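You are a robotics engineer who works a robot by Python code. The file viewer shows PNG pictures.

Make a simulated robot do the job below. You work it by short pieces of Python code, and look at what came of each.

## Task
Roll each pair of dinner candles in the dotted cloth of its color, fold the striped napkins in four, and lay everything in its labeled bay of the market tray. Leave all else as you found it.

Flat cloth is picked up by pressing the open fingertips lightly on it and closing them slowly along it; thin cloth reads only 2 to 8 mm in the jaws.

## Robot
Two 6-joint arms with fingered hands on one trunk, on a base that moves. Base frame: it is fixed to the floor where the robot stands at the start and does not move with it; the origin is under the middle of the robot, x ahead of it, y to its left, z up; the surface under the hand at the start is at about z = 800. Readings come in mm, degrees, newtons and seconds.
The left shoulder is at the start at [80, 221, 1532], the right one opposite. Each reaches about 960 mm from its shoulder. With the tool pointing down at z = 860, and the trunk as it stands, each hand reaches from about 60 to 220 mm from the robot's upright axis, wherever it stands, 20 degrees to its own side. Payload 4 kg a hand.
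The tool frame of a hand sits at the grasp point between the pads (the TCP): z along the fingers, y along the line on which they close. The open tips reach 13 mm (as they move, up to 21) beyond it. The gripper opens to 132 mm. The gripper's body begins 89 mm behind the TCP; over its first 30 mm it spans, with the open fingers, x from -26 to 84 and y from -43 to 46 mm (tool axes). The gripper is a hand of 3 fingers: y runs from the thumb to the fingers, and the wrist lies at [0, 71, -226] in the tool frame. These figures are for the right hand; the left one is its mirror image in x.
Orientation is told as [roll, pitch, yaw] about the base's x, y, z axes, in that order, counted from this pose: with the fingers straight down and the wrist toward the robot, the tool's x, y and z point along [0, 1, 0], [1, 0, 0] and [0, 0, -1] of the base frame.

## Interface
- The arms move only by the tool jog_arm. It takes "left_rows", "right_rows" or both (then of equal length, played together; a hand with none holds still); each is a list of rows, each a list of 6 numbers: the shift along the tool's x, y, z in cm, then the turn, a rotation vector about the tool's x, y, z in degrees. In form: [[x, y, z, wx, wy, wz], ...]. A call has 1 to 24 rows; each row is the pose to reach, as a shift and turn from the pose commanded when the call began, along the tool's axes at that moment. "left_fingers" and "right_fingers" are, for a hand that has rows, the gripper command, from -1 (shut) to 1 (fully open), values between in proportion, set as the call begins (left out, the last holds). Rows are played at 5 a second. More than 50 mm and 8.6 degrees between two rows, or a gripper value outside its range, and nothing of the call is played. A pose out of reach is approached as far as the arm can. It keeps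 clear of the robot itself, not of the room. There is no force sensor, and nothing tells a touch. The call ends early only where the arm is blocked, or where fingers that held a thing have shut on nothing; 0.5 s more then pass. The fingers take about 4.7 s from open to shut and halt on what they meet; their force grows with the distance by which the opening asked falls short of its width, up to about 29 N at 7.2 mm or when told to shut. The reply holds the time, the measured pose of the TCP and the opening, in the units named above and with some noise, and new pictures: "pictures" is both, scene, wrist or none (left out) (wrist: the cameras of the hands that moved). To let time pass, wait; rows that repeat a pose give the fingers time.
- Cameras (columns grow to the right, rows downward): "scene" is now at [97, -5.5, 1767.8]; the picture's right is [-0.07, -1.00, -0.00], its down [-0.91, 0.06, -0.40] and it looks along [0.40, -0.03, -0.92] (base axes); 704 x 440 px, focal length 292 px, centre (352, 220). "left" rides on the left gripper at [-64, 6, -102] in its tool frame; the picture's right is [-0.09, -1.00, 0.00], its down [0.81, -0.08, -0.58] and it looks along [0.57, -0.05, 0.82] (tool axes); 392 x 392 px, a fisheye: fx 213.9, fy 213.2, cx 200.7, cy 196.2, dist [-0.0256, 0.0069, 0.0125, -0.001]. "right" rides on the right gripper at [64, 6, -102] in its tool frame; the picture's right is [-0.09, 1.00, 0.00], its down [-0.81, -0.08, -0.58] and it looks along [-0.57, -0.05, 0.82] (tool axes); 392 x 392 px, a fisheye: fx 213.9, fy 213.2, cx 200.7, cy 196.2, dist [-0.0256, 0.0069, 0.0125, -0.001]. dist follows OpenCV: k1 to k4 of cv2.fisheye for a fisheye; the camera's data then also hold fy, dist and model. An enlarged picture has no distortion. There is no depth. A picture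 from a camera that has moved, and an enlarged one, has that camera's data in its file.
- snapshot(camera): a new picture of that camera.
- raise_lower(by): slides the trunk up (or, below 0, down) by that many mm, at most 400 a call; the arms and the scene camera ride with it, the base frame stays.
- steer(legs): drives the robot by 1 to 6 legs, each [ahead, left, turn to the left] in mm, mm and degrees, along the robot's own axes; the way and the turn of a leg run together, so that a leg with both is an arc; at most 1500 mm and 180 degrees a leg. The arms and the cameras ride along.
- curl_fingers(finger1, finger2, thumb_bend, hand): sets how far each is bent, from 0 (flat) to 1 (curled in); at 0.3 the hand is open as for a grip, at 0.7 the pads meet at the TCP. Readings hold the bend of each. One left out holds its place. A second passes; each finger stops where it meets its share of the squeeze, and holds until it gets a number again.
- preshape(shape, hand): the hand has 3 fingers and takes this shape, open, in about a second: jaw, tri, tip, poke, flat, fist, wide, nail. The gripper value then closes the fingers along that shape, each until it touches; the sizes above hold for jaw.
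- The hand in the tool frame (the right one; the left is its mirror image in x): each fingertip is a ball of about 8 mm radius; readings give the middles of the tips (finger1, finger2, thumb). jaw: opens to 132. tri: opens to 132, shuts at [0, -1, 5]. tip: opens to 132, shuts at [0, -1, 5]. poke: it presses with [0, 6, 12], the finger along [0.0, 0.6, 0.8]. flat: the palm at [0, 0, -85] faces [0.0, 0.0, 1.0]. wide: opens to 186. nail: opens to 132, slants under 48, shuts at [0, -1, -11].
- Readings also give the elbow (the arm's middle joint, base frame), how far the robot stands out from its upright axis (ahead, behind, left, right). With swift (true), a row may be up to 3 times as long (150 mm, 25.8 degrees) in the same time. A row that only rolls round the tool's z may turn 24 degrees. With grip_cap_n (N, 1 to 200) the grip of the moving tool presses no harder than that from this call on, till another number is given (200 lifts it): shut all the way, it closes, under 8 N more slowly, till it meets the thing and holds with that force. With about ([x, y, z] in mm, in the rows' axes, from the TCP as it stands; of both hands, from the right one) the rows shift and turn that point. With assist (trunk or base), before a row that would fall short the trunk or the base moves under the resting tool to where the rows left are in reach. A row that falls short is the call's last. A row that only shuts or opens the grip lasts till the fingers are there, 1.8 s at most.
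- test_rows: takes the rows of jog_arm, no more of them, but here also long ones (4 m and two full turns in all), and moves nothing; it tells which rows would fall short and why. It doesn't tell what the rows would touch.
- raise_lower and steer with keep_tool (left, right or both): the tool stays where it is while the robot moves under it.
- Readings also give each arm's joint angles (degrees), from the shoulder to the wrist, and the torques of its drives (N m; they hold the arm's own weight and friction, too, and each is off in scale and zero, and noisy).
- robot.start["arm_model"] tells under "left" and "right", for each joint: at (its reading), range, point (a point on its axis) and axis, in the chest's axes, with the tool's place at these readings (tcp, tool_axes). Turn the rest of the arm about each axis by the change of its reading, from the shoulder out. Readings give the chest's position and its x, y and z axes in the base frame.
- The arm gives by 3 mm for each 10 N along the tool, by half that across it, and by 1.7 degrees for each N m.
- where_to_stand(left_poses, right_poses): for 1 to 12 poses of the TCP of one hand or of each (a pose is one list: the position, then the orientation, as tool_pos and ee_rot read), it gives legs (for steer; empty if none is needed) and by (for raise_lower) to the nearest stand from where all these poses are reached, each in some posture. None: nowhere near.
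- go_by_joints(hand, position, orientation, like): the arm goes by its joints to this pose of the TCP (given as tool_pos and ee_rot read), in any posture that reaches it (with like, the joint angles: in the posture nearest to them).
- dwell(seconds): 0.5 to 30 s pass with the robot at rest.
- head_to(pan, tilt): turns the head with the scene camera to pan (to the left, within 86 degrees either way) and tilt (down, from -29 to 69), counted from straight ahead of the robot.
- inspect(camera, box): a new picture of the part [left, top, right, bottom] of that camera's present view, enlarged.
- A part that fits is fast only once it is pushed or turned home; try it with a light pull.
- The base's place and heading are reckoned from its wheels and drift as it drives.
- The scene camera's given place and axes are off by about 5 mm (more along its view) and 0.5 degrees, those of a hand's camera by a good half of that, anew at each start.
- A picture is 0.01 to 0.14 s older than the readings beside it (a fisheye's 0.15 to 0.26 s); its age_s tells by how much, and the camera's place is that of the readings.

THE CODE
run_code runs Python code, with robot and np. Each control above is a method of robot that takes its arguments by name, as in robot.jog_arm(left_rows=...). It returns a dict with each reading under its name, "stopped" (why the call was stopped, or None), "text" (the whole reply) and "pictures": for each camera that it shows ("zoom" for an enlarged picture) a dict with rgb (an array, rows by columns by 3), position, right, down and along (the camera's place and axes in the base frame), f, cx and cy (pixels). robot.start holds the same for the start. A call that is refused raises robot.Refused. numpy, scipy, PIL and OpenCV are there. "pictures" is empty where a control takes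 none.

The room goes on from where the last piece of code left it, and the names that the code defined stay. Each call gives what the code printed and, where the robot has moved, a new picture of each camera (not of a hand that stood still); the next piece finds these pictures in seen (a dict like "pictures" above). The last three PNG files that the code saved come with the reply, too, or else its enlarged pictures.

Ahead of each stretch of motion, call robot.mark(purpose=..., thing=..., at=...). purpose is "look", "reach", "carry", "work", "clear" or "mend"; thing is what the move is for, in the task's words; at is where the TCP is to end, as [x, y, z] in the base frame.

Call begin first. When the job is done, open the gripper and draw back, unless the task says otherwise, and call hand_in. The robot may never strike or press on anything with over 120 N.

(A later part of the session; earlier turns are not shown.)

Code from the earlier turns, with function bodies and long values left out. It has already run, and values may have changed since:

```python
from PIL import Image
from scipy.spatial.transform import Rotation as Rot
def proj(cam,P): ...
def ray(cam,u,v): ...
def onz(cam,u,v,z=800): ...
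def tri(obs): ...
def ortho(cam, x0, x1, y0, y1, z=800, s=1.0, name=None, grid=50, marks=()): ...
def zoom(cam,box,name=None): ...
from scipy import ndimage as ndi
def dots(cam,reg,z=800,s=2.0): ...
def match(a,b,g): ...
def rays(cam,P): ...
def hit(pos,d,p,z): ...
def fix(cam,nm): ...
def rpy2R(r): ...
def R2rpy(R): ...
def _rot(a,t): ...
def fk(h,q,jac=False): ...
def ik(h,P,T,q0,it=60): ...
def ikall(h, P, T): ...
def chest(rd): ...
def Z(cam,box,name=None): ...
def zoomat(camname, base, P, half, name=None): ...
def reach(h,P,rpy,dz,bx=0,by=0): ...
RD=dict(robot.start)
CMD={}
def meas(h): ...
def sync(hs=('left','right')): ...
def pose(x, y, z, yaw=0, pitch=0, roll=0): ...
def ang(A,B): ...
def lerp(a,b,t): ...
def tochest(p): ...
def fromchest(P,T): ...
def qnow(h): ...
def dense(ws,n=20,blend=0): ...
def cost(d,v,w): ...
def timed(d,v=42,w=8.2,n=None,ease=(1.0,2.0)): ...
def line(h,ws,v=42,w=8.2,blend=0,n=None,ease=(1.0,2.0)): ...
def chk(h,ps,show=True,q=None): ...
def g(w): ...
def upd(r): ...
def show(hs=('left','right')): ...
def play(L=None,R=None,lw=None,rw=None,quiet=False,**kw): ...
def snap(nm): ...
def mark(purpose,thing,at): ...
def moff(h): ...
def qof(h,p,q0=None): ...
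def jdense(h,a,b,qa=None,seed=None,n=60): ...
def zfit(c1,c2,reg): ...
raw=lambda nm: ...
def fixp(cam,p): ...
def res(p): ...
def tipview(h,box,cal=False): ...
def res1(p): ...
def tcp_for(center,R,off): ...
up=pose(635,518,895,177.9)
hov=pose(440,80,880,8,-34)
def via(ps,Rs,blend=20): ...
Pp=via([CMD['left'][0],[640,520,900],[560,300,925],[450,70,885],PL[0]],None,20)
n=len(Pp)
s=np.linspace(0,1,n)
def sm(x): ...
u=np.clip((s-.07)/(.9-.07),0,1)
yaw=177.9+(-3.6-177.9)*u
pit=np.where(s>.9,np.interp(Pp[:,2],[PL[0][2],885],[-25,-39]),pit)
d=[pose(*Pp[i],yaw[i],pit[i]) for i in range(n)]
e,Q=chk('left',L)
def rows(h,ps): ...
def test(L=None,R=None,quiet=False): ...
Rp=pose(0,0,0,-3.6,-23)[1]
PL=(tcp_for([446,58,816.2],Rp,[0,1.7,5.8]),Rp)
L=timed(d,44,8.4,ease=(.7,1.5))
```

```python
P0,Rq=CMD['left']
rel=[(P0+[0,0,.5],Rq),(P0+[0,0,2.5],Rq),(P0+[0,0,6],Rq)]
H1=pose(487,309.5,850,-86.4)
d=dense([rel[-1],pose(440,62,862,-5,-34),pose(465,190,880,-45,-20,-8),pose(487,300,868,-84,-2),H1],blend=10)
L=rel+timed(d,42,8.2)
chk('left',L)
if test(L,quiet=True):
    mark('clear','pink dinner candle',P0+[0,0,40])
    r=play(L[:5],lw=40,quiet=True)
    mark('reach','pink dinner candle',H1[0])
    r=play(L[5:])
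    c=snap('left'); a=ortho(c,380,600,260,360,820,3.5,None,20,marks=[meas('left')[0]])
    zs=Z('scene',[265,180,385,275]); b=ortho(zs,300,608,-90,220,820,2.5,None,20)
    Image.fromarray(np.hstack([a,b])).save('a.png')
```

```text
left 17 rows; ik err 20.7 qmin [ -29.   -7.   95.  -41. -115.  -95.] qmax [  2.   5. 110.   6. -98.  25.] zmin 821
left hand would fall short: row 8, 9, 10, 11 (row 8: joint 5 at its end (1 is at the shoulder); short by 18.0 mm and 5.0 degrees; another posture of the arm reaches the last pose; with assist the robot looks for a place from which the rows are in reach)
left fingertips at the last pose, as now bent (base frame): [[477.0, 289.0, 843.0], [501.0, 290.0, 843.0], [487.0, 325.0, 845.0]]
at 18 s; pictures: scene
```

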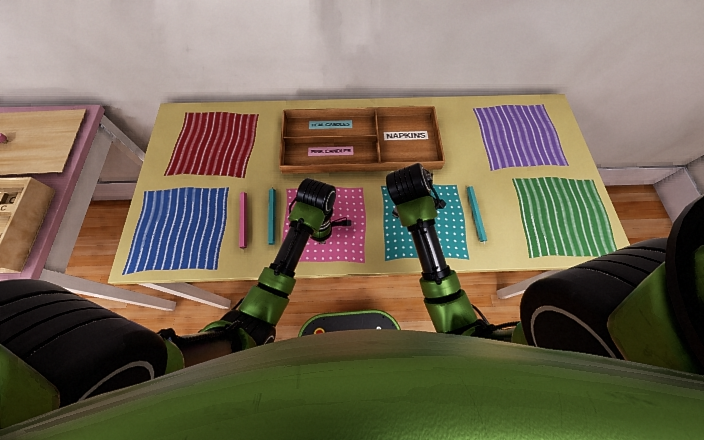

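```python
a1=pose(441,60,860,-5,-34); a2=pose(487,305,872,-86.4)
d=dense([rel[-1],a1])+jdense('left',a1,a2)[1:]+dense([a2,H1])[1:]
L=rel+timed(d,42,8.2)
chk('left',L); print(np.array([p[0] for p in L]).round().T)
if test(L,quiet=True):
    mark('clear','pink dinner candle',P0+[0,0,40])
    r=play(L[:5],lw=40,quiet=True)
    mark('reach','pink dinner candle',H1[0])
    r=play(L[5:])
    c=snap('left'); a=ortho(c,380,600,260,360,820,3.5,None,20,marks=[meas('left')[0]])
    zs=Z('scene',[265,180,385,275]); b=ortho(zs,300,608,-90,220,820,2.5,None,20)
    Image.fromarray(np.hstack([a,b])).save('a.png')
```

```text
left 18 rows; ik err 0.2 qmin [ -29.   -6.   95.  -41. -114.  -96.] qmax [  2.   5. 108.   6. -98.  25.] zmin 821
[[442. 442. 442. 442. 443. 464. 481. 495. 506. 513. 516. 517. 515. 510. 502. 492. 487. 487.]
 [ 58.  58.  58.  59.  61.  71.  84.  99. 116. 135. 157. 181. 207. 234. 262. 292. 307. 310.]
 [821. 823. 827. 839. 860. 863. 865. 866. 866. 865. 865. 864. 864. 864. 866. 870. 860. 850.]]
left [487.3, 308.9, 849.3] [-0.1, -0.1, -86.3] w 39.3 err [ 0.3 -0.6 -0.7] tips [[-12.5, 28.1, 4.6], [11.7, 27.5, 4.9], [-0.8, -29.1, 4.0]] q [  2.   4.  94. -40. -98. -95.] tq [0.79, 10.16, 1.64, 6.53, -0.58, 0.17, 0.13]
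t 23.0 chest [2.4, 0.2, 1431.3] stopped None
at 23 s; pictures: scene, left, a.png
```

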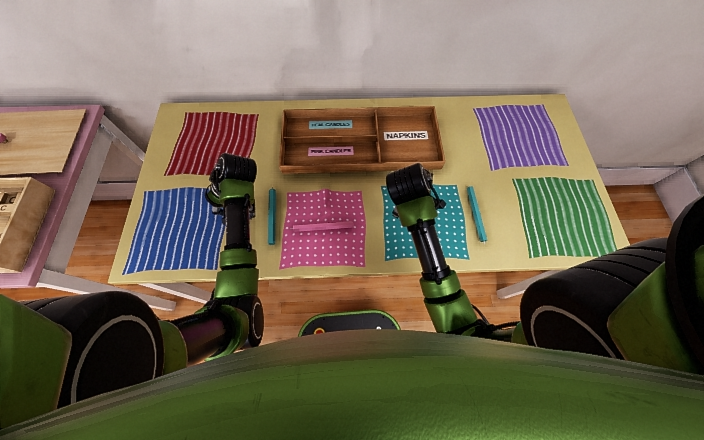

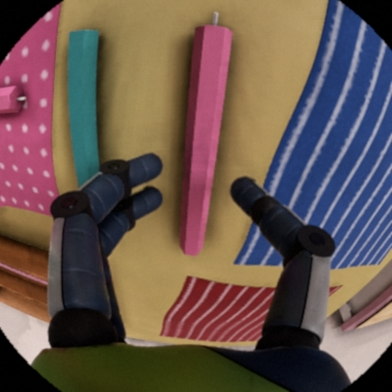

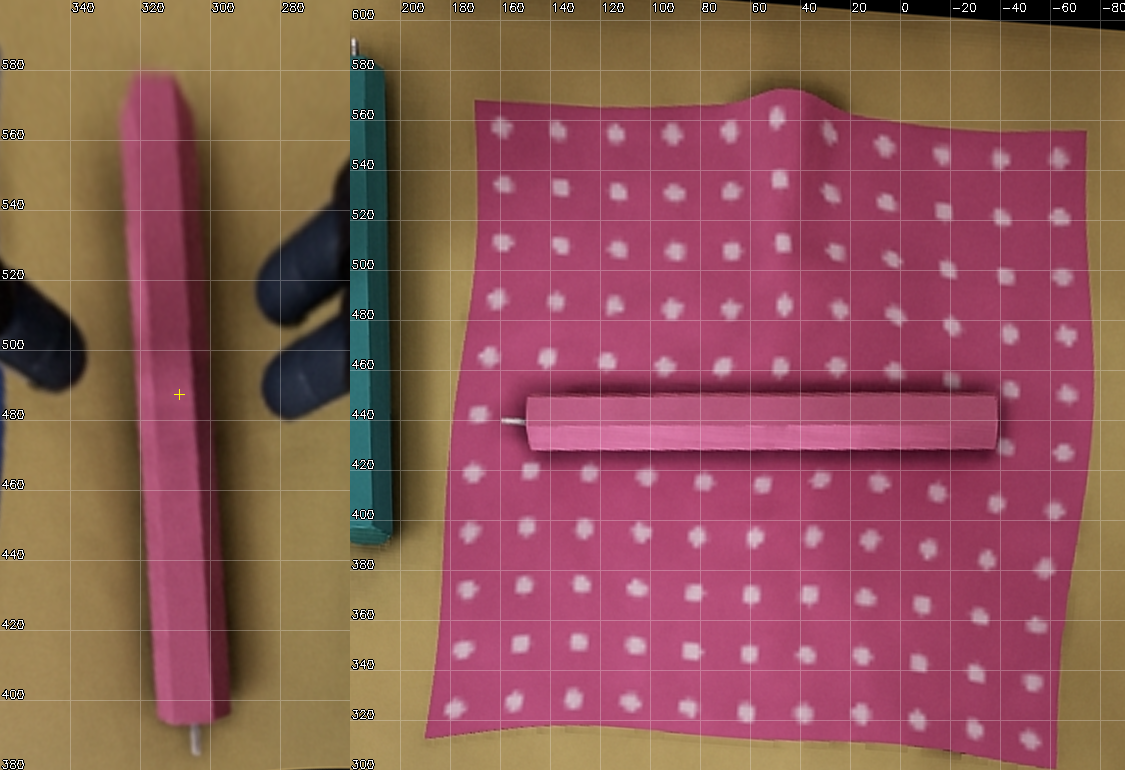

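```python
G=pose(487,311.5,816,-86.6)
mark('reach','pink dinner candle',G[0])
r=play(line('left',[G],v=25),quiet=True)
r=play([G],lw=0,grip_cap_n=10)
t=np.array(RD['left_fingertips']); off=[0,(t[:2,1].mean()+t[2,1])/2,t[:,2].mean()]
Rp=pose(0,0,0,-181,-7)[1]; PL=(tcp_for([397,57,815],Rp,off),Rp)
L=line('left',[pose(485,305,875,-92),pose(430,140,885,-160,-5),(PL[0]+[0,3,45],Rp),PL],blend=12)
chk('left',L)
if test(L,quiet=True):
    mark('carry','pink dinner candle',PL[0])
    r=play(L)
    c=snap('left'); ortho(c,300,520,-80,200,812,3.5,'a.png',20,marks=[meas('left')[0]])
```

```text
left [488.0, 311.3, 815.3] [-0.1, -0.1, -86.3] w 19.0 err [ 1.  -0.2 -0.7] tips [[-11.6, 18.8, 4.6], [12.3, 18.7, 4.9], [0.0, -17.0, 4.0]] q [  3.   5.  89. -40. -93. -91.] tq [-0.02, 9.43, 1.08, 7.33, -0.51, 0.15, 0.03]
t 25.5 chest [2.5, 0.3, 1431.3] stopped None
left 15 rows; ik err 0.2 qmin [ -37.  -17.   93.  -40.  -97. -140.] qmax [  2.   4. 118. -28. -56. -95.] zmin 820
left [398.3, 56.4, 819.1] [-0.5, 6.8, 179.0] w 18.9 err [ 1.  -0.6 -0.5] tips [[-11.6, 18.8, 4.6], [12.3, 18.7, 4.9], [0.0, -17.0, 4.0]] q [ -37.  -16.  108.  -32.  -56. -135.] tq [0.32, 4.25, 2.0, 6.81, -0.63, 0.64, -0.05]
t 28.9 chest [1.8, -0.1, 1431.3] stopped None
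at 29 s; pictures: scene, left, a.png
```

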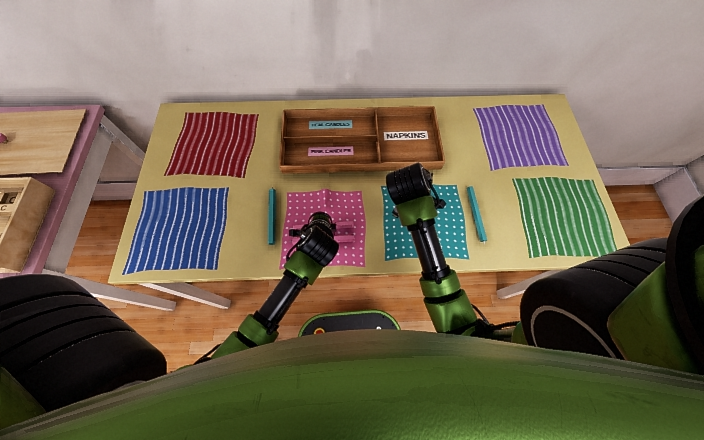

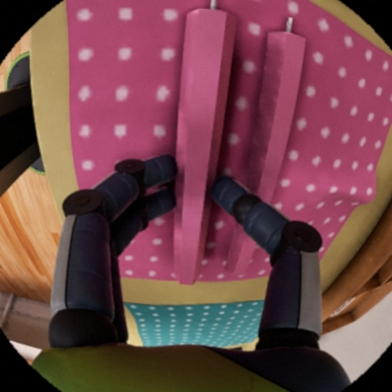

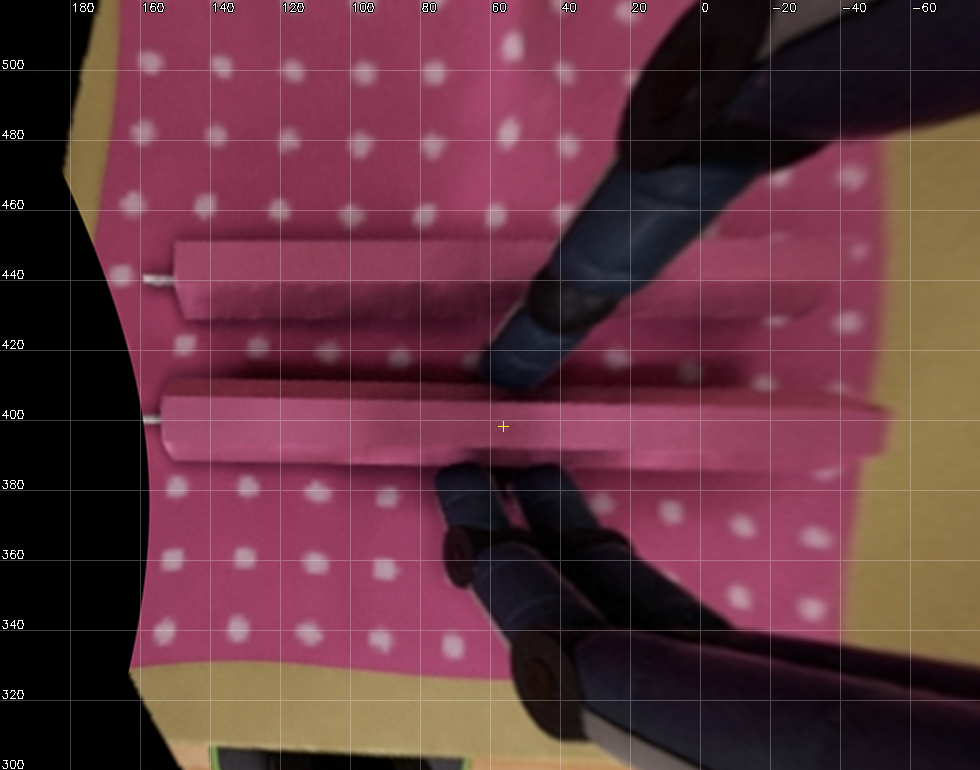

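```python
print(c['position'])
for z in (797,799,801):
    a=dots(c,(320,560,-75,190),z=z); b=dots(zs,(305,590,-85,200),z=z)
    i,j,sh=match(b,a,[0,0])
    A=a[j,:2]-a[j,:2].mean(0); B=b[i,:2]-b[i,:2].mean(0)
    print(z,len(i),sh,(A*B).sum(0)/(B*B).sum(0))
ortho(c,290,590,-90,210,800,3,'a.png',20,marks=b);
```

```text
[384.14 122.82 918.4 ]
797 61 [2.68 0.39] [0.99 0.99]
799 64 [ 3.09 -0.41] [0.97 0.98]
801 65 [ 3.68 -1.12] [0.96 0.96]
at 29 s; pictures: a.png
```

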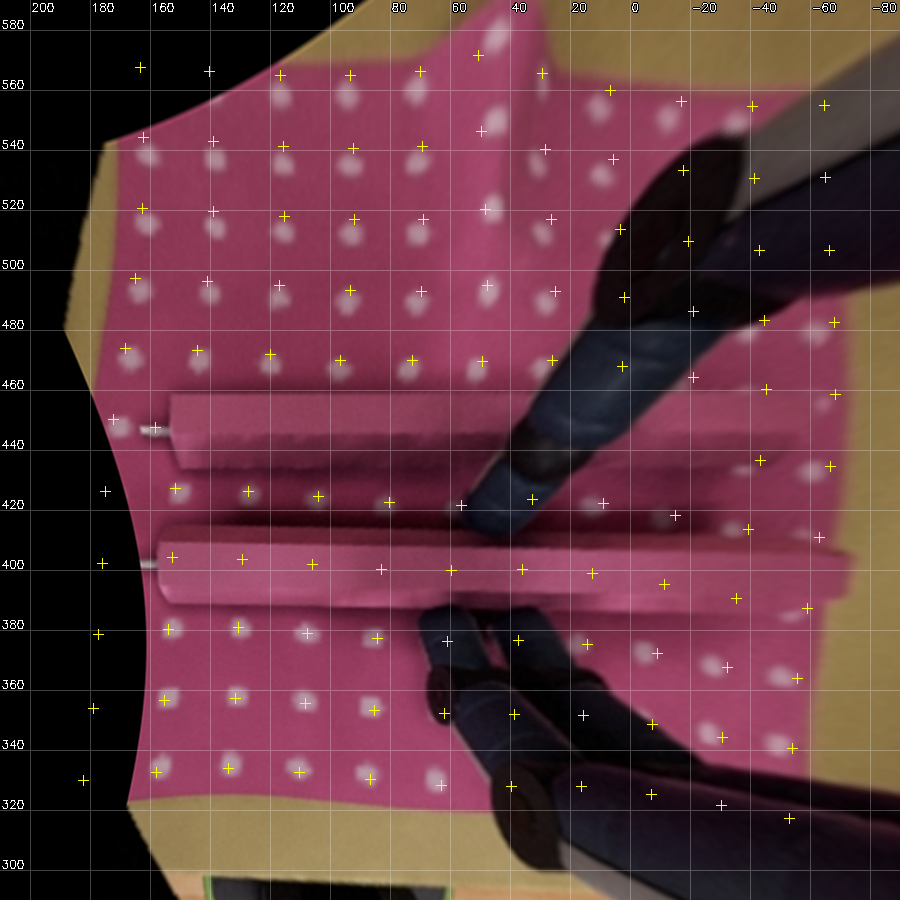

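```python
P0,Rq=CMD['left']
mark('clear','pink dinner candle',P0+[0,0,40])
r=play([CMD['left']],lw=28,quiet=True)
HL=pose(346,128,845,-181); HR=pose(341,-8,845,177)
L=line('left',[(P0+[-2,0,40],Rq),pose(360,120,865,-181,-2),HL],blend=8,v=35)
R=line('right',[pose(360,-60,885,170),HR],blend=10,v=35)
n=max(len(L),len(R)); L=line('left',[(P0+[-2,0,40],Rq),pose(360,120,865,-181,-2),HL],blend=8,n=n-2)
chk('left',L); chk('right',R)
if test(L,R,quiet=True):
    mark('reach','pink dotted cloth',HL[0])
    r=play(L,R,rw=30)
    cl=snap('left'); cr=snap('right'); zs=Z('scene',[250,170,400,285],'b.png')
    Image.fromarray(np.hstack([ortho(c_,280,520,-90,210,800,2.5,None,20,marks=[meas('left')[0],meas('right')[0]]) for c_ in (cl,cr)])).save('a.png')
```

```text
left 6 rows; ik err 0.1 qmin [ -37.  -26.  111.  -30.  -61. -152.] qmax [ -25.  -17.  122.  -18.  -58. -137.] zmin 834
right 8 rows; ik err 0.1 qmin [ -49.  -16.  113.  -31.  -86. -132.] qmax [ -17.  -10.  122.  -30.  -74. -126.] zmin 845
left [346.8, 127.7, 844.3] [-0.1, 0.2, 179.1] w 26.4 err [ 0.8 -0.3 -0.7] tips [[-12.2, 22.7, 5.3], [11.6, 22.2, 5.8], [0.1, -23.1, 4.1]] q [ -25.  -26.  121.  -18.  -59. -151.] tq [0.54, 0.9, 0.51, 7.12, -0.33, 0.46, -0.03]
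right [340.9, -8.3, 845.2] [0.0, -0.1, 176.8] w 29.6 err [-0.1 -0.3  0.2] tips [[12.3, 23.3, 5.2], [-12.4, 23.1, 4.5], [0.5, -24.4, 4.4]] q [ -49.  -14.  113.  -32.  -74. -126.] tq [1.08, 6.22, -0.29, 5.21, -0.61, 0.39, 0.01]
t 32.6 chest [1.0, 0.3, 1431.3] stopped None
at 33 s; pictures: scene, right, left, b.png, a.png
```

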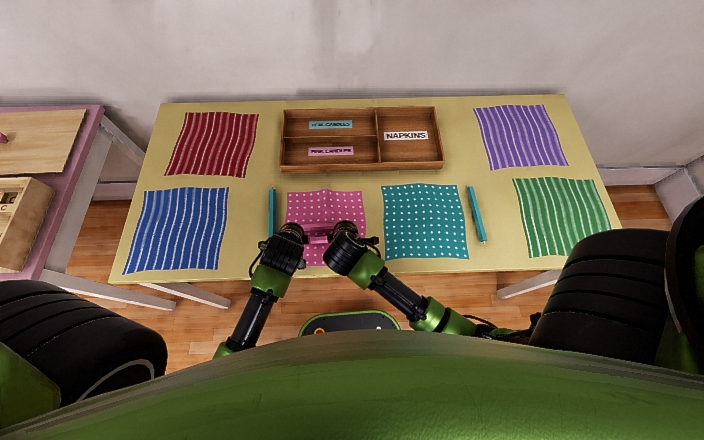

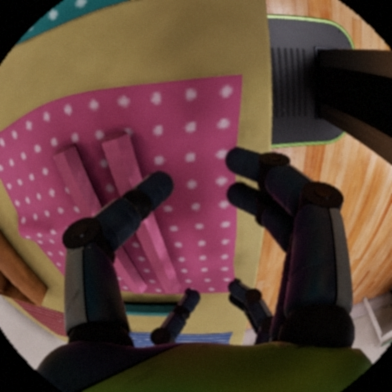

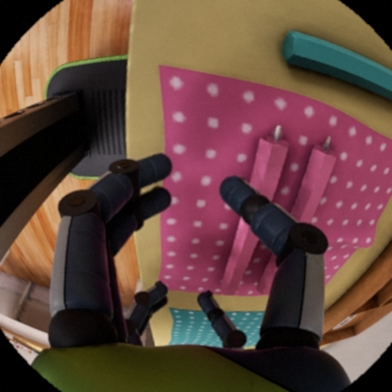

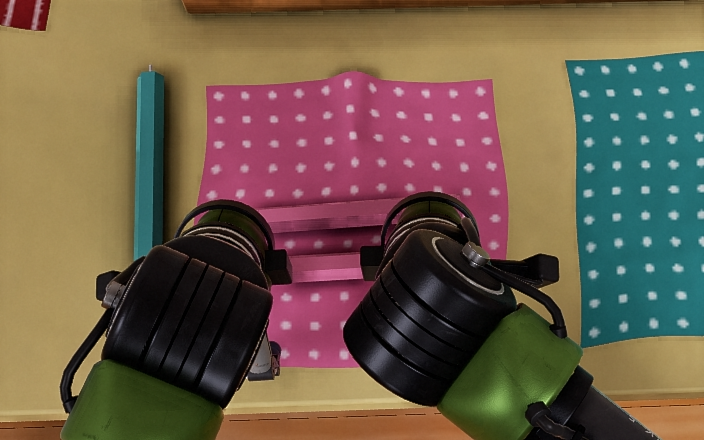

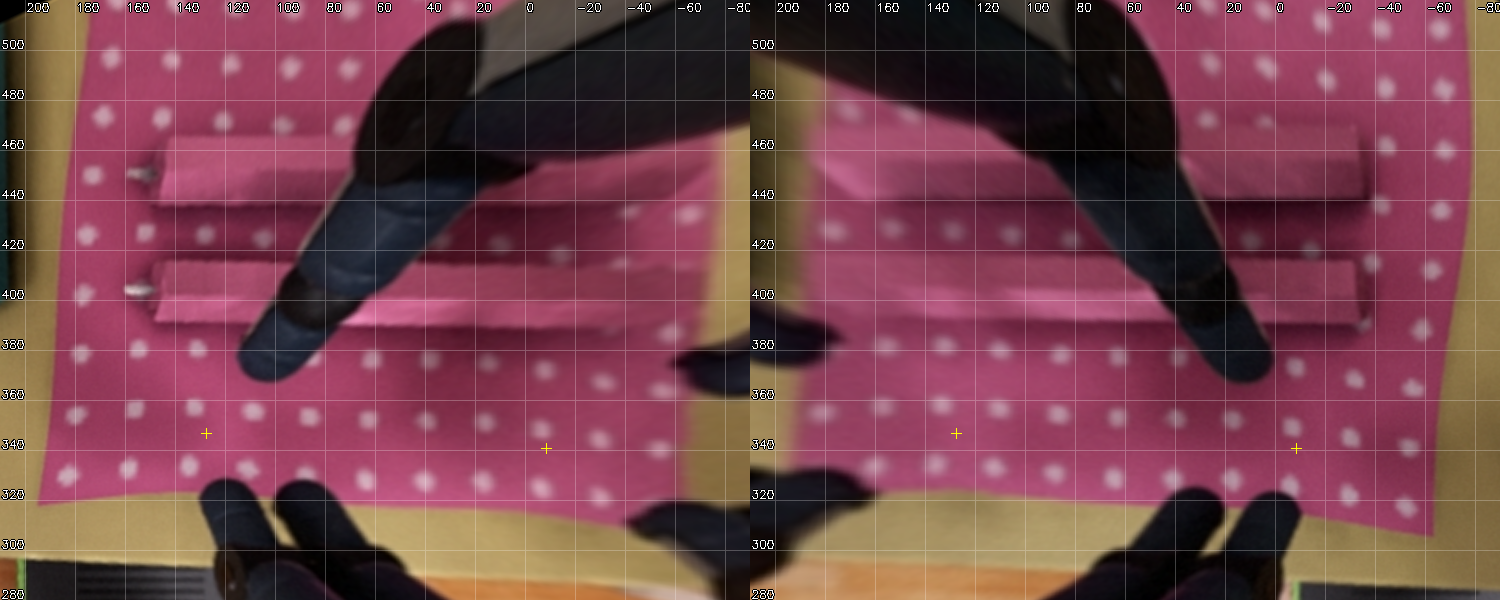

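```python
GL=pose(349,128,811.5,-181); GR=pose(342,-8,811.5,177)
L=line('left',[GL],v=14,ease=(.5,2)); R=line('right',[GR],n=len(L),ease=(.5,2))
mark('reach','pink dotted cloth',GL[0])
r=play(L,R)
a=Z('left',[120,110,280,270]); b=Z('right',[120,110,280,270])
Image.fromarray(np.hstack([a['rgb'],b['rgb']])).resize((1568,784),Image.LANCZOS).save('a.png')
```

```text
left [349.8, 127.6, 815.0] [-0.1, 0.4, 179.1] w 27.6 err [ 0.8 -0.4  3.5] tips [[-12.5, 21.6, 5.3], [12.7, 21.2, 5.3], [0.1, -23.1, 4.1]] q [ -25.  -25.  115.  -19.  -54. -150.] tq [0.89, -1.48, 0.46, 2.92, -0.09, 0.43, 0.13]
right [342.0, -7.4, 815.1] [-0.1, 0.1, 176.9] w 30.3 err [0.  0.6 3.6] tips [[12.3, 23.3, 5.2], [-12.4, 23.1, 4.5], [0.5, -24.4, 4.4]] q [ -48.  -14.  107.  -33.  -69. -123.] tq [0.6, 3.64, -0.17, 3.16, 0.17, 0.0, 0.23]
t 33.8 chest [-1.0, -0.2, 1431.8] stopped None
at 34 s; pictures: scene, right, left, a.png
```

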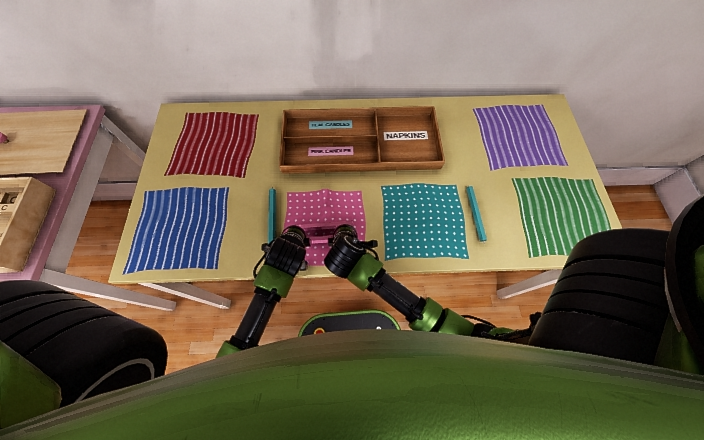

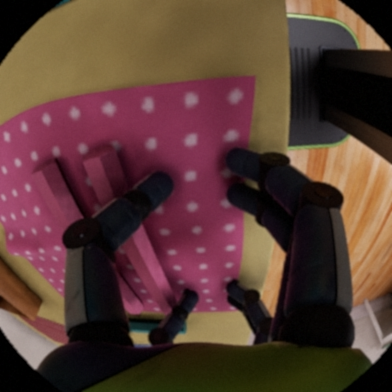

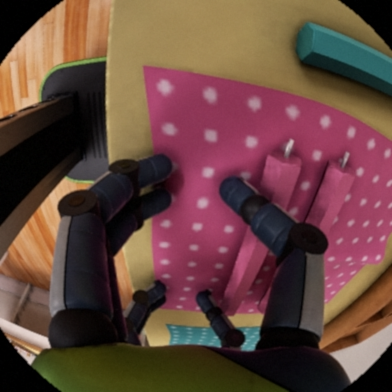

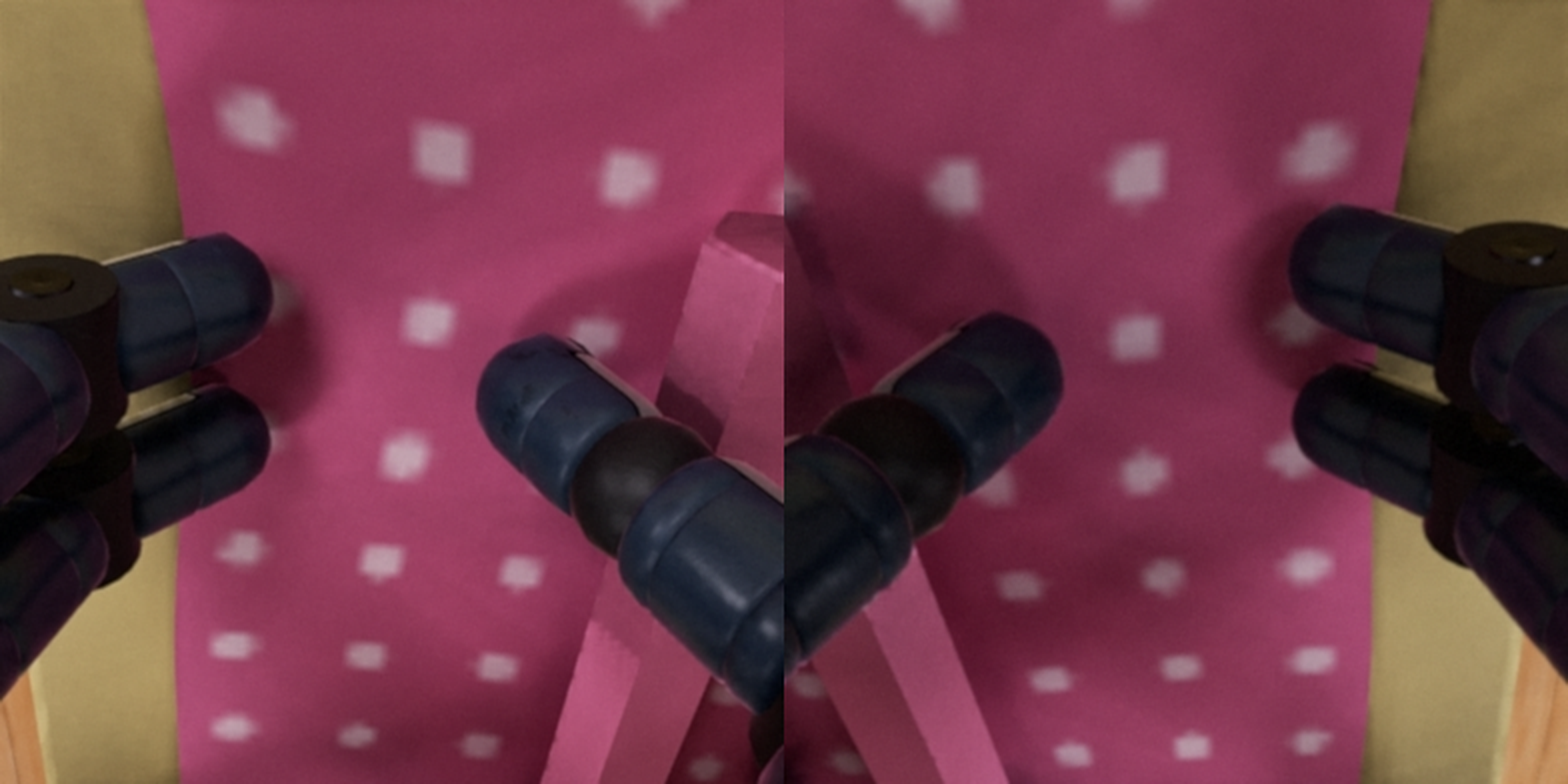

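```python
GL=pose(349,128,813,-181); GR=pose(342,-8,813,177)
mark('work','pink dotted cloth',GL[0])
r=play([GL]*7,[GR]*7,lw=0,rw=0,grip_cap_n=200)
def both(box=[120,110,280,270],name='a.png'):
    a=Z('left',box); b=Z('right',box)
    Image.fromarray(np.hstack([a['rgb'],b['rgb']])).resize((1568,784),Image.LANCZOS).save(name); return a,b
both();
```

```text
left [349.8, 127.3, 815.7] [0.0, 0.1, 179.1] w 0.0 err [ 0.8 -0.7  2.7] tips [[-11.1, 4.3, 5.9], [12.4, 4.0, 6.2], [0.2, -8.2, 4.5]] q [ -25.  -25.  116.  -19.  -55. -150.] tq [0.49, -1.42, 1.08, 4.8, -0.13, 0.29, -0.09]
right [342.6, -6.6, 816.0] [-0.2, 0.1, 176.9] w 0.0 err [0.6 1.4 3. ] tips [[11.8, 3.6, 6.0], [-12.2, 7.0, 6.5], [0.2, -9.0, 6.0]] q [ -48.  -14.  108.  -32.  -69. -123.] tq [0.78, 3.05, -0.25, 3.45, -0.43, -0.13, 0.03]
t 35.8 chest [-0.6, 0.1, 1431.5] stopped None
at 36 s; pictures: scene, right, left, a.png
```

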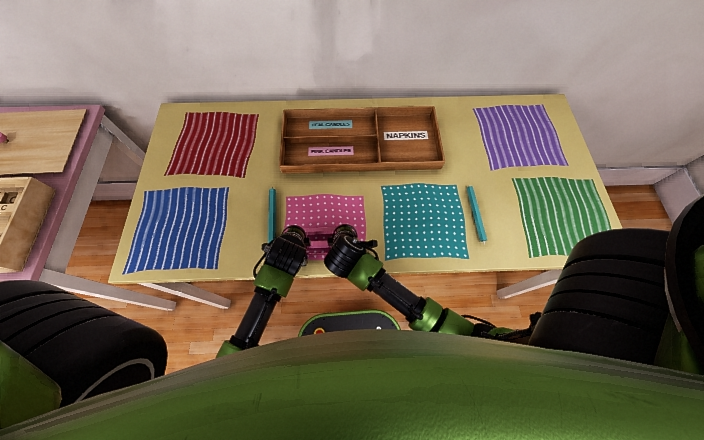

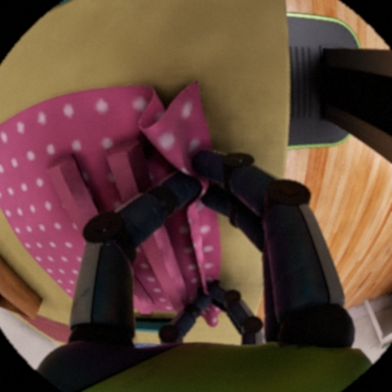

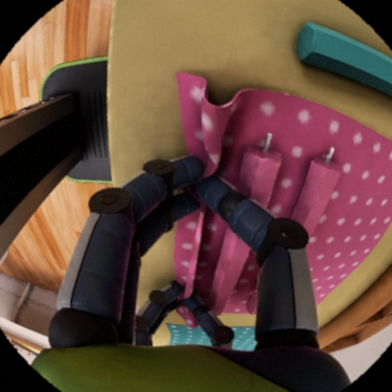

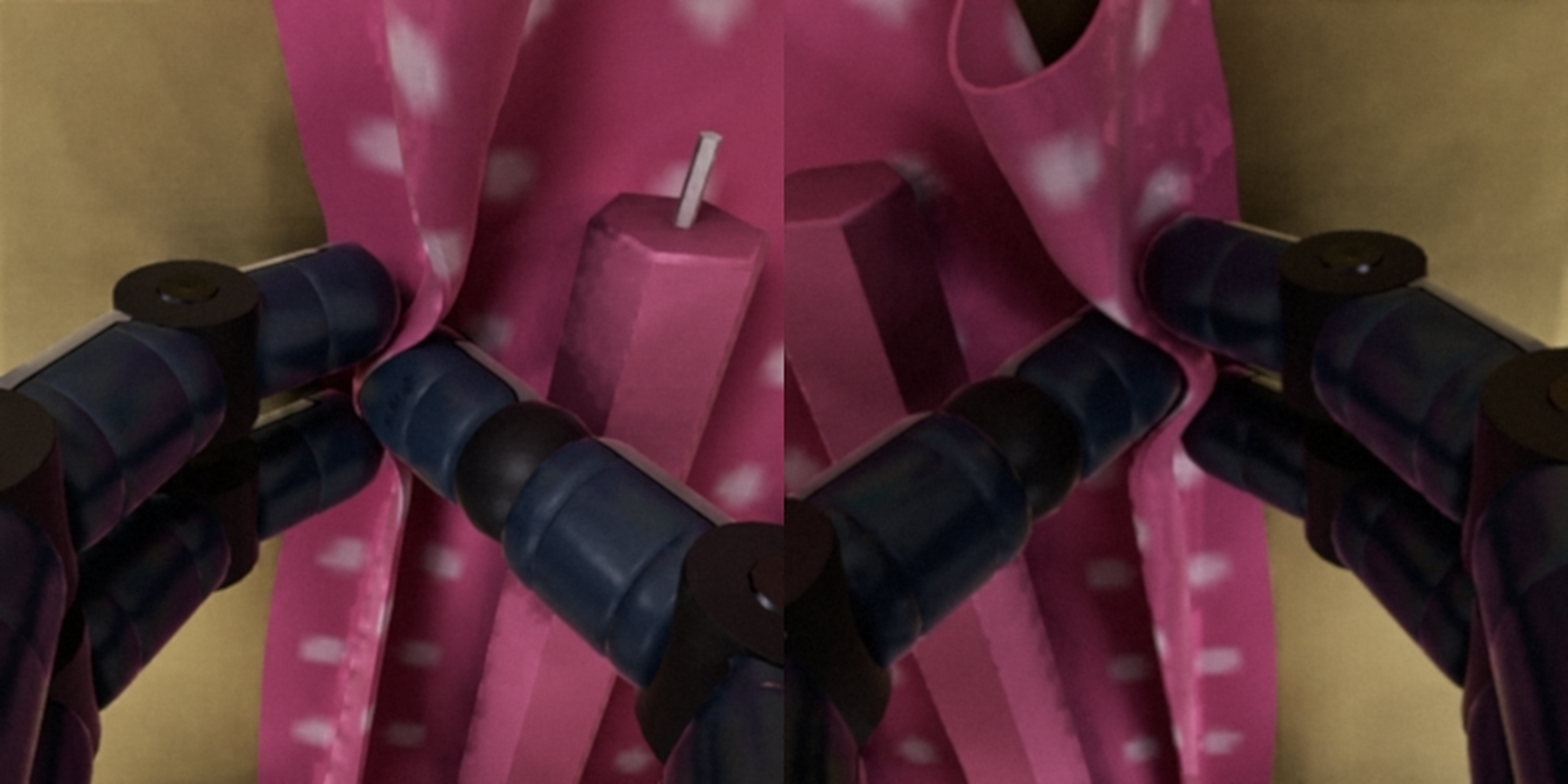

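```python
cl=snap('left'); cr=snap('right'); zs=Z('scene',[250,170,400,285])
Image.fromarray(np.hstack([ortho(c_,300,480,-90,210,822,2.5,None,20,marks=[meas('left')[0],meas('right')[0]]) for c_ in (cl,cr)])).save('a.png')
ortho(zs,290,600,-90,210,802,2.5,'b.png',20);
```

```text
at 36 s; pictures: a.png, b.png
```

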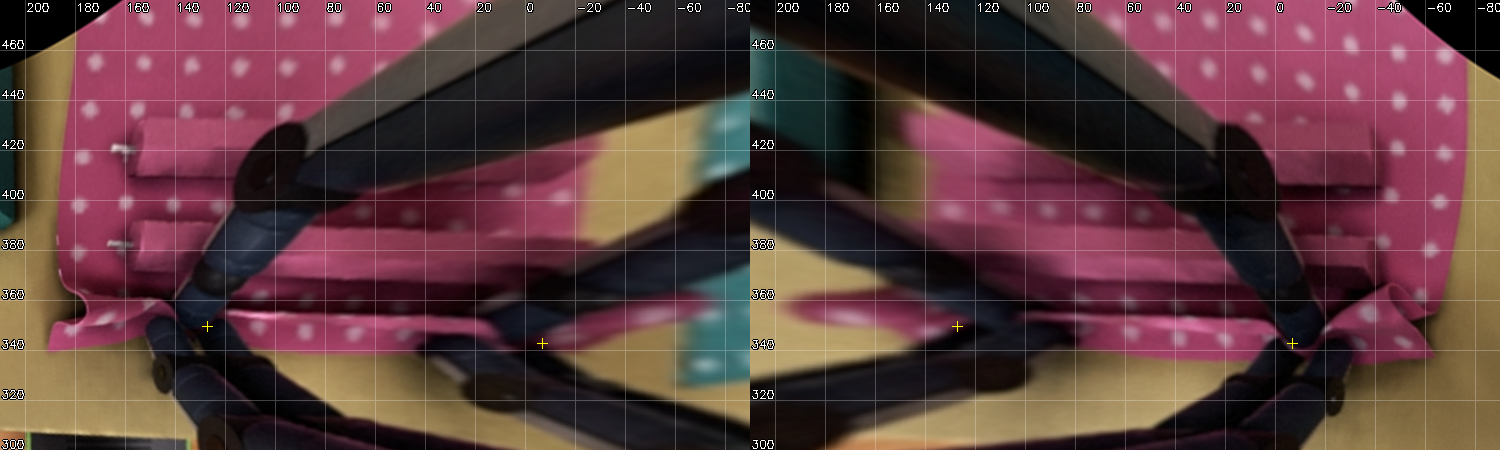

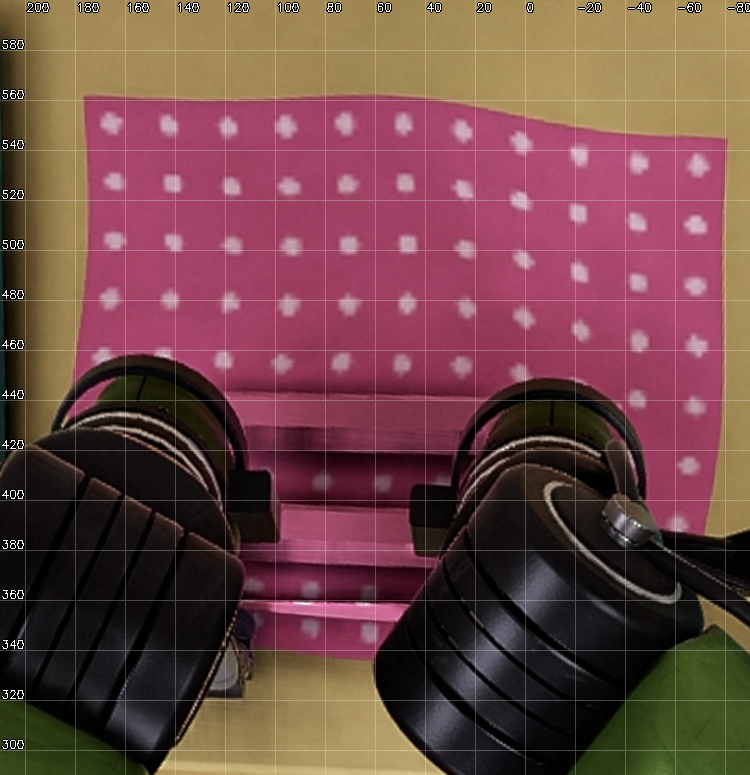

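```python
def tp(x,y,z,yaw,pitch=0,roll=0,off=(0,0,5.5)):
    R_=pose(0,0,0,yaw,pitch,roll)[1]; return (np.array([x,y,z],float)-R_@np.array(off),R_)
W=[(352,821,2),(362,835,8),(380,841,16),(405,842,27),(428,840,35)]
L=line('left',[tp(x,128,z,-181,p) for x,z,p in W],v=11,w=4,blend=4)
R=line('right',[tp(x-5,-8,z,177+ (x-350)/78*1,p) for x,z,p in W],n=len(L),blend=4)
chk('left',L); chk('right',R)
if test(L,R,quiet=True):
    mark('work','pink dotted cloth',L[-1][0])
    r=play(L,R)
    both([80,60,320,300])
```

```text
left 12 rows; ik err 0.2 qmin [ -24.  -24.   89.  -17.  -92. -169.] qmax [ -12.    8.  117.   -0.  -56. -152.] zmin 818
right 12 rows; ik err 0.1 qmin [ -47.  -13.   81.  -30.  -92. -152.] qmax [ -27.   14.  109.   -3.  -71. -126.] zmin 821
left [432.1, 127.3, 844.4] [0.5, -34.9, 178.8] w 0.0 err [ 0.9 -0.7 -0.1] tips [[-11.7, 2.8, 5.0], [11.5, 4.1, 5.0], [0.4, -5.3, 4.3]] q [ -12.    8.   90.   -1.  -92. -168.] tq [1.67, 11.0, 1.37, 6.25, -0.53, -0.18, -0.28]
right [426.5, -7.4, 844.6] [0.8, -34.9, 177.9] w 0.0 err [0.3 0.6 0.1] tips [[11.8, 2.6, 3.2], [-11.8, 4.2, 4.5], [0.1, -5.2, 3.5]] q [ -27.   13.   82.   -3.  -91. -151.] tq [1.4, 13.97, -0.33, 4.87, -0.68, -0.49, -0.17]
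t 39.2 chest [2.9, 0.4, 1431.3] stopped None
at 40 s; pictures: scene, right, left, a.png
```

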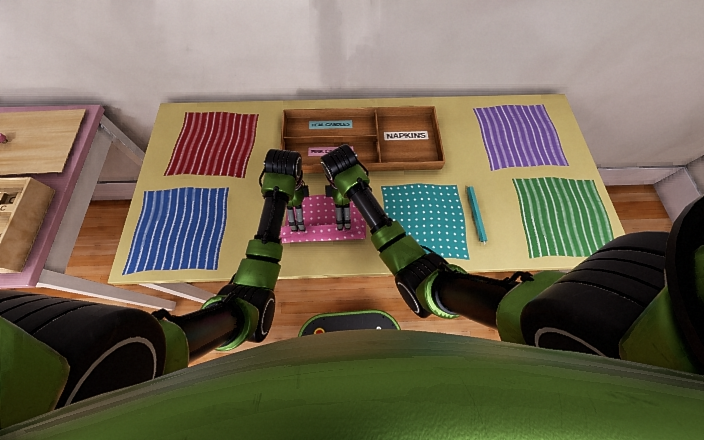

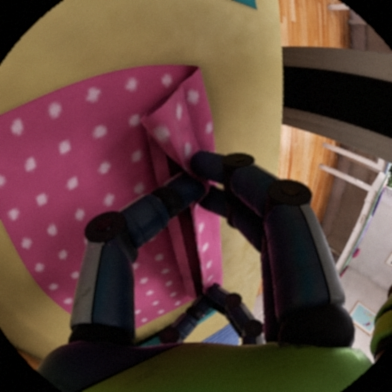

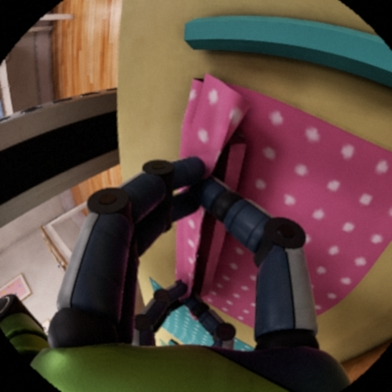

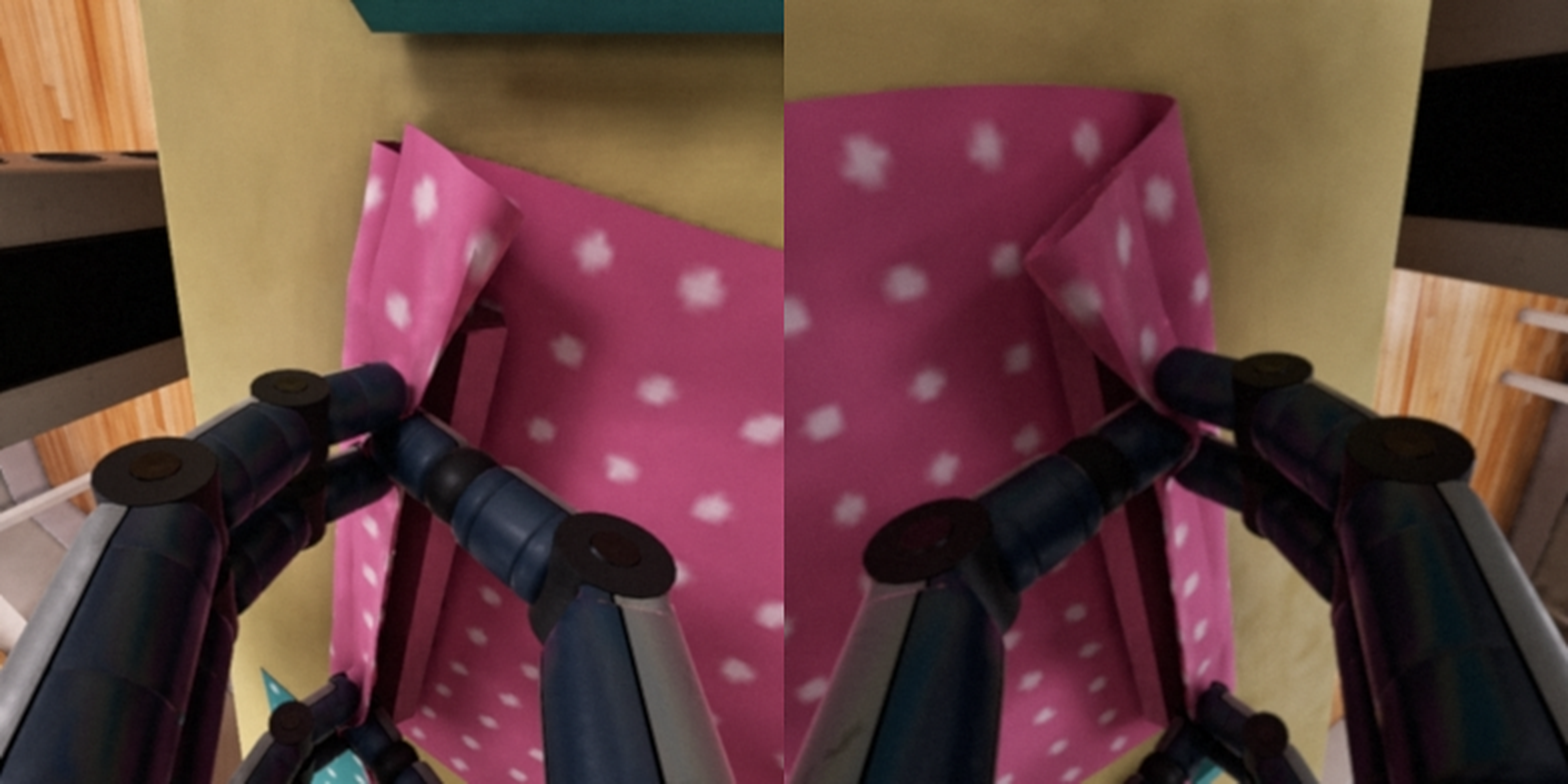

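```python
zs=Z('scene',[270,185,380,260],'a.png'); cl=snap('left'); cr=snap('right')
ortho(zs,340,600,-90,210,812,3,'b.png',20)
Image.fromarray(np.hstack([ortho(c_,340,520,-90,210,812,2.5,None,20,marks=[meas('left')[0],meas('right')[0]]) for c_ in (cl,cr)])).save('c.png')
```

```text
at 40 s; pictures: a.png, b.png, c.png
```

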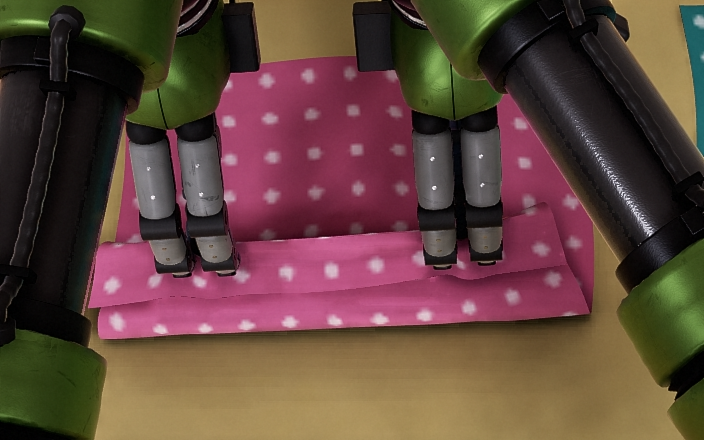

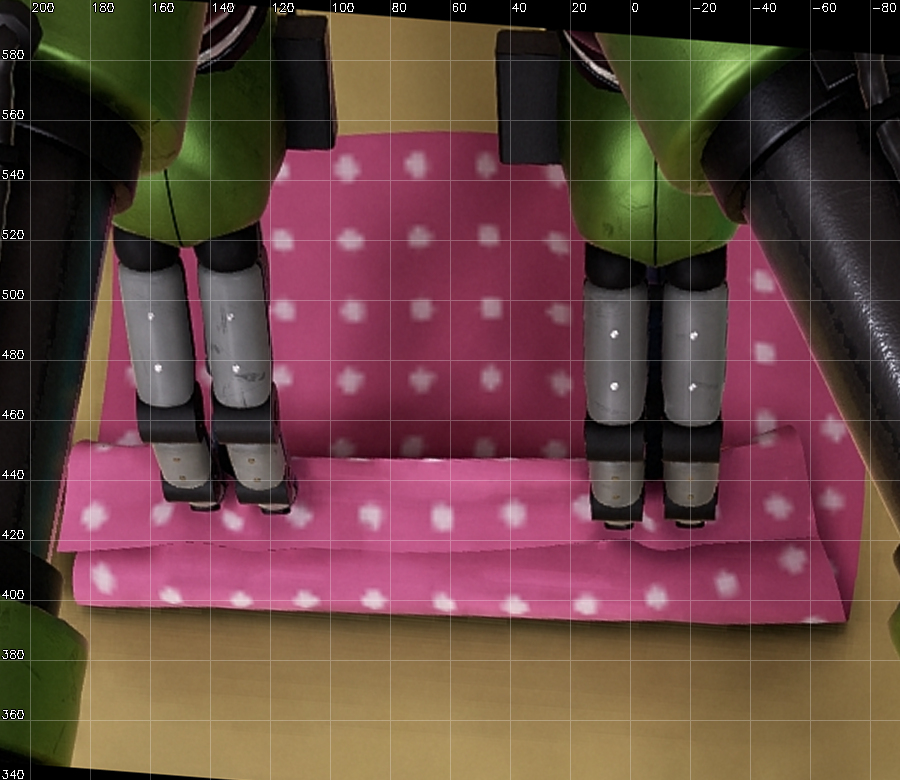

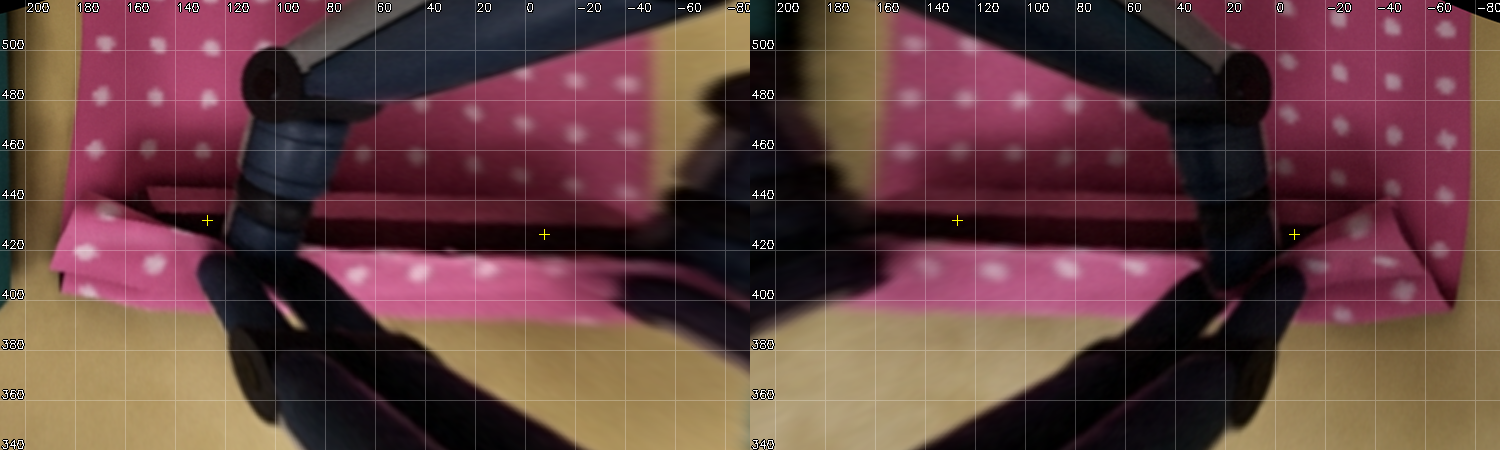

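```python
W=[(432,841,35),(440,844,34),(455,852,30)]
L=[tp(x,128,z,-181,p) for x,z,p in W]; R=[tp(x-5,-8,z,178,p) for x,z,p in W]
HL=pose(536,124,840,-179); HR=pose(528,-12,840,177)
L+=timed(dense([L[-1],pose(500,126,868,-180,14),HL],blend=8),25,6,ease=(0,2)); R+=timed(dense([R[-1],pose(494,-10,868,177.5,14),HR],blend=8),n=len(L)-3,ease=(0,2))
chk('left',L); chk('right',R)
if test(L,R,quiet=True):
    mark('reach','pink dotted cloth',HL[0])
    r=play(L,R,lw=21,rw=21)
    zs=Z('scene',[270,185,380,260],'a.png'); cl=snap('left'); cr=snap('right')
    Image.fromarray(np.hstack([ortho(c_,370,600,-90,210,802,2.5,None,20,marks=[meas('left')[0],meas('right')[0]]) for c_ in (cl,cr)])).save('c.png')
```

```text
left 10 rows; ik err 0.1 qmin [ -14.    2.   89.  -11.  -93. -169.] qmax [ -12.    9.   98.   -0.  -60. -162.] zmin 840
right 10 rows; ik err 0.1 qmin [ -29.    8.   81.  -23.  -92. -152.] qmax [ -27.   15.   91.   -3.  -63. -144.] zmin 840
left [536.8, 123.2, 839.4] [0.1, 0.1, -178.9] w 21.3 err [ 0.8 -0.8 -0.6] tips [[-12.0, 18.6, 5.3], [11.6, 19.6, 4.8], [0.4, -20.3, 4.2]] q [ -14.    2.   96.  -12.  -59. -162.] tq [1.44, 9.43, 0.89, 7.5, -0.19, 0.66, 0.06]
right [528.6, -11.7, 839.6] [0.0, -0.2, 177.0] w 22.0 err [ 0.6  0.3 -0.4] tips [[12.3, 18.7, 5.0], [-12.0, 18.7, 5.2], [-0.9, -19.8, 3.8]] q [ -29.    8.   89.  -23.  -63. -143.] tq [0.52, 12.98, -0.21, 5.57, -0.51, 0.52, 0.1]
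t 42.1 chest [3.1, 0.4, 1431.3] stopped None
at 42 s; pictures: scene, right, left, a.png, c.png
```

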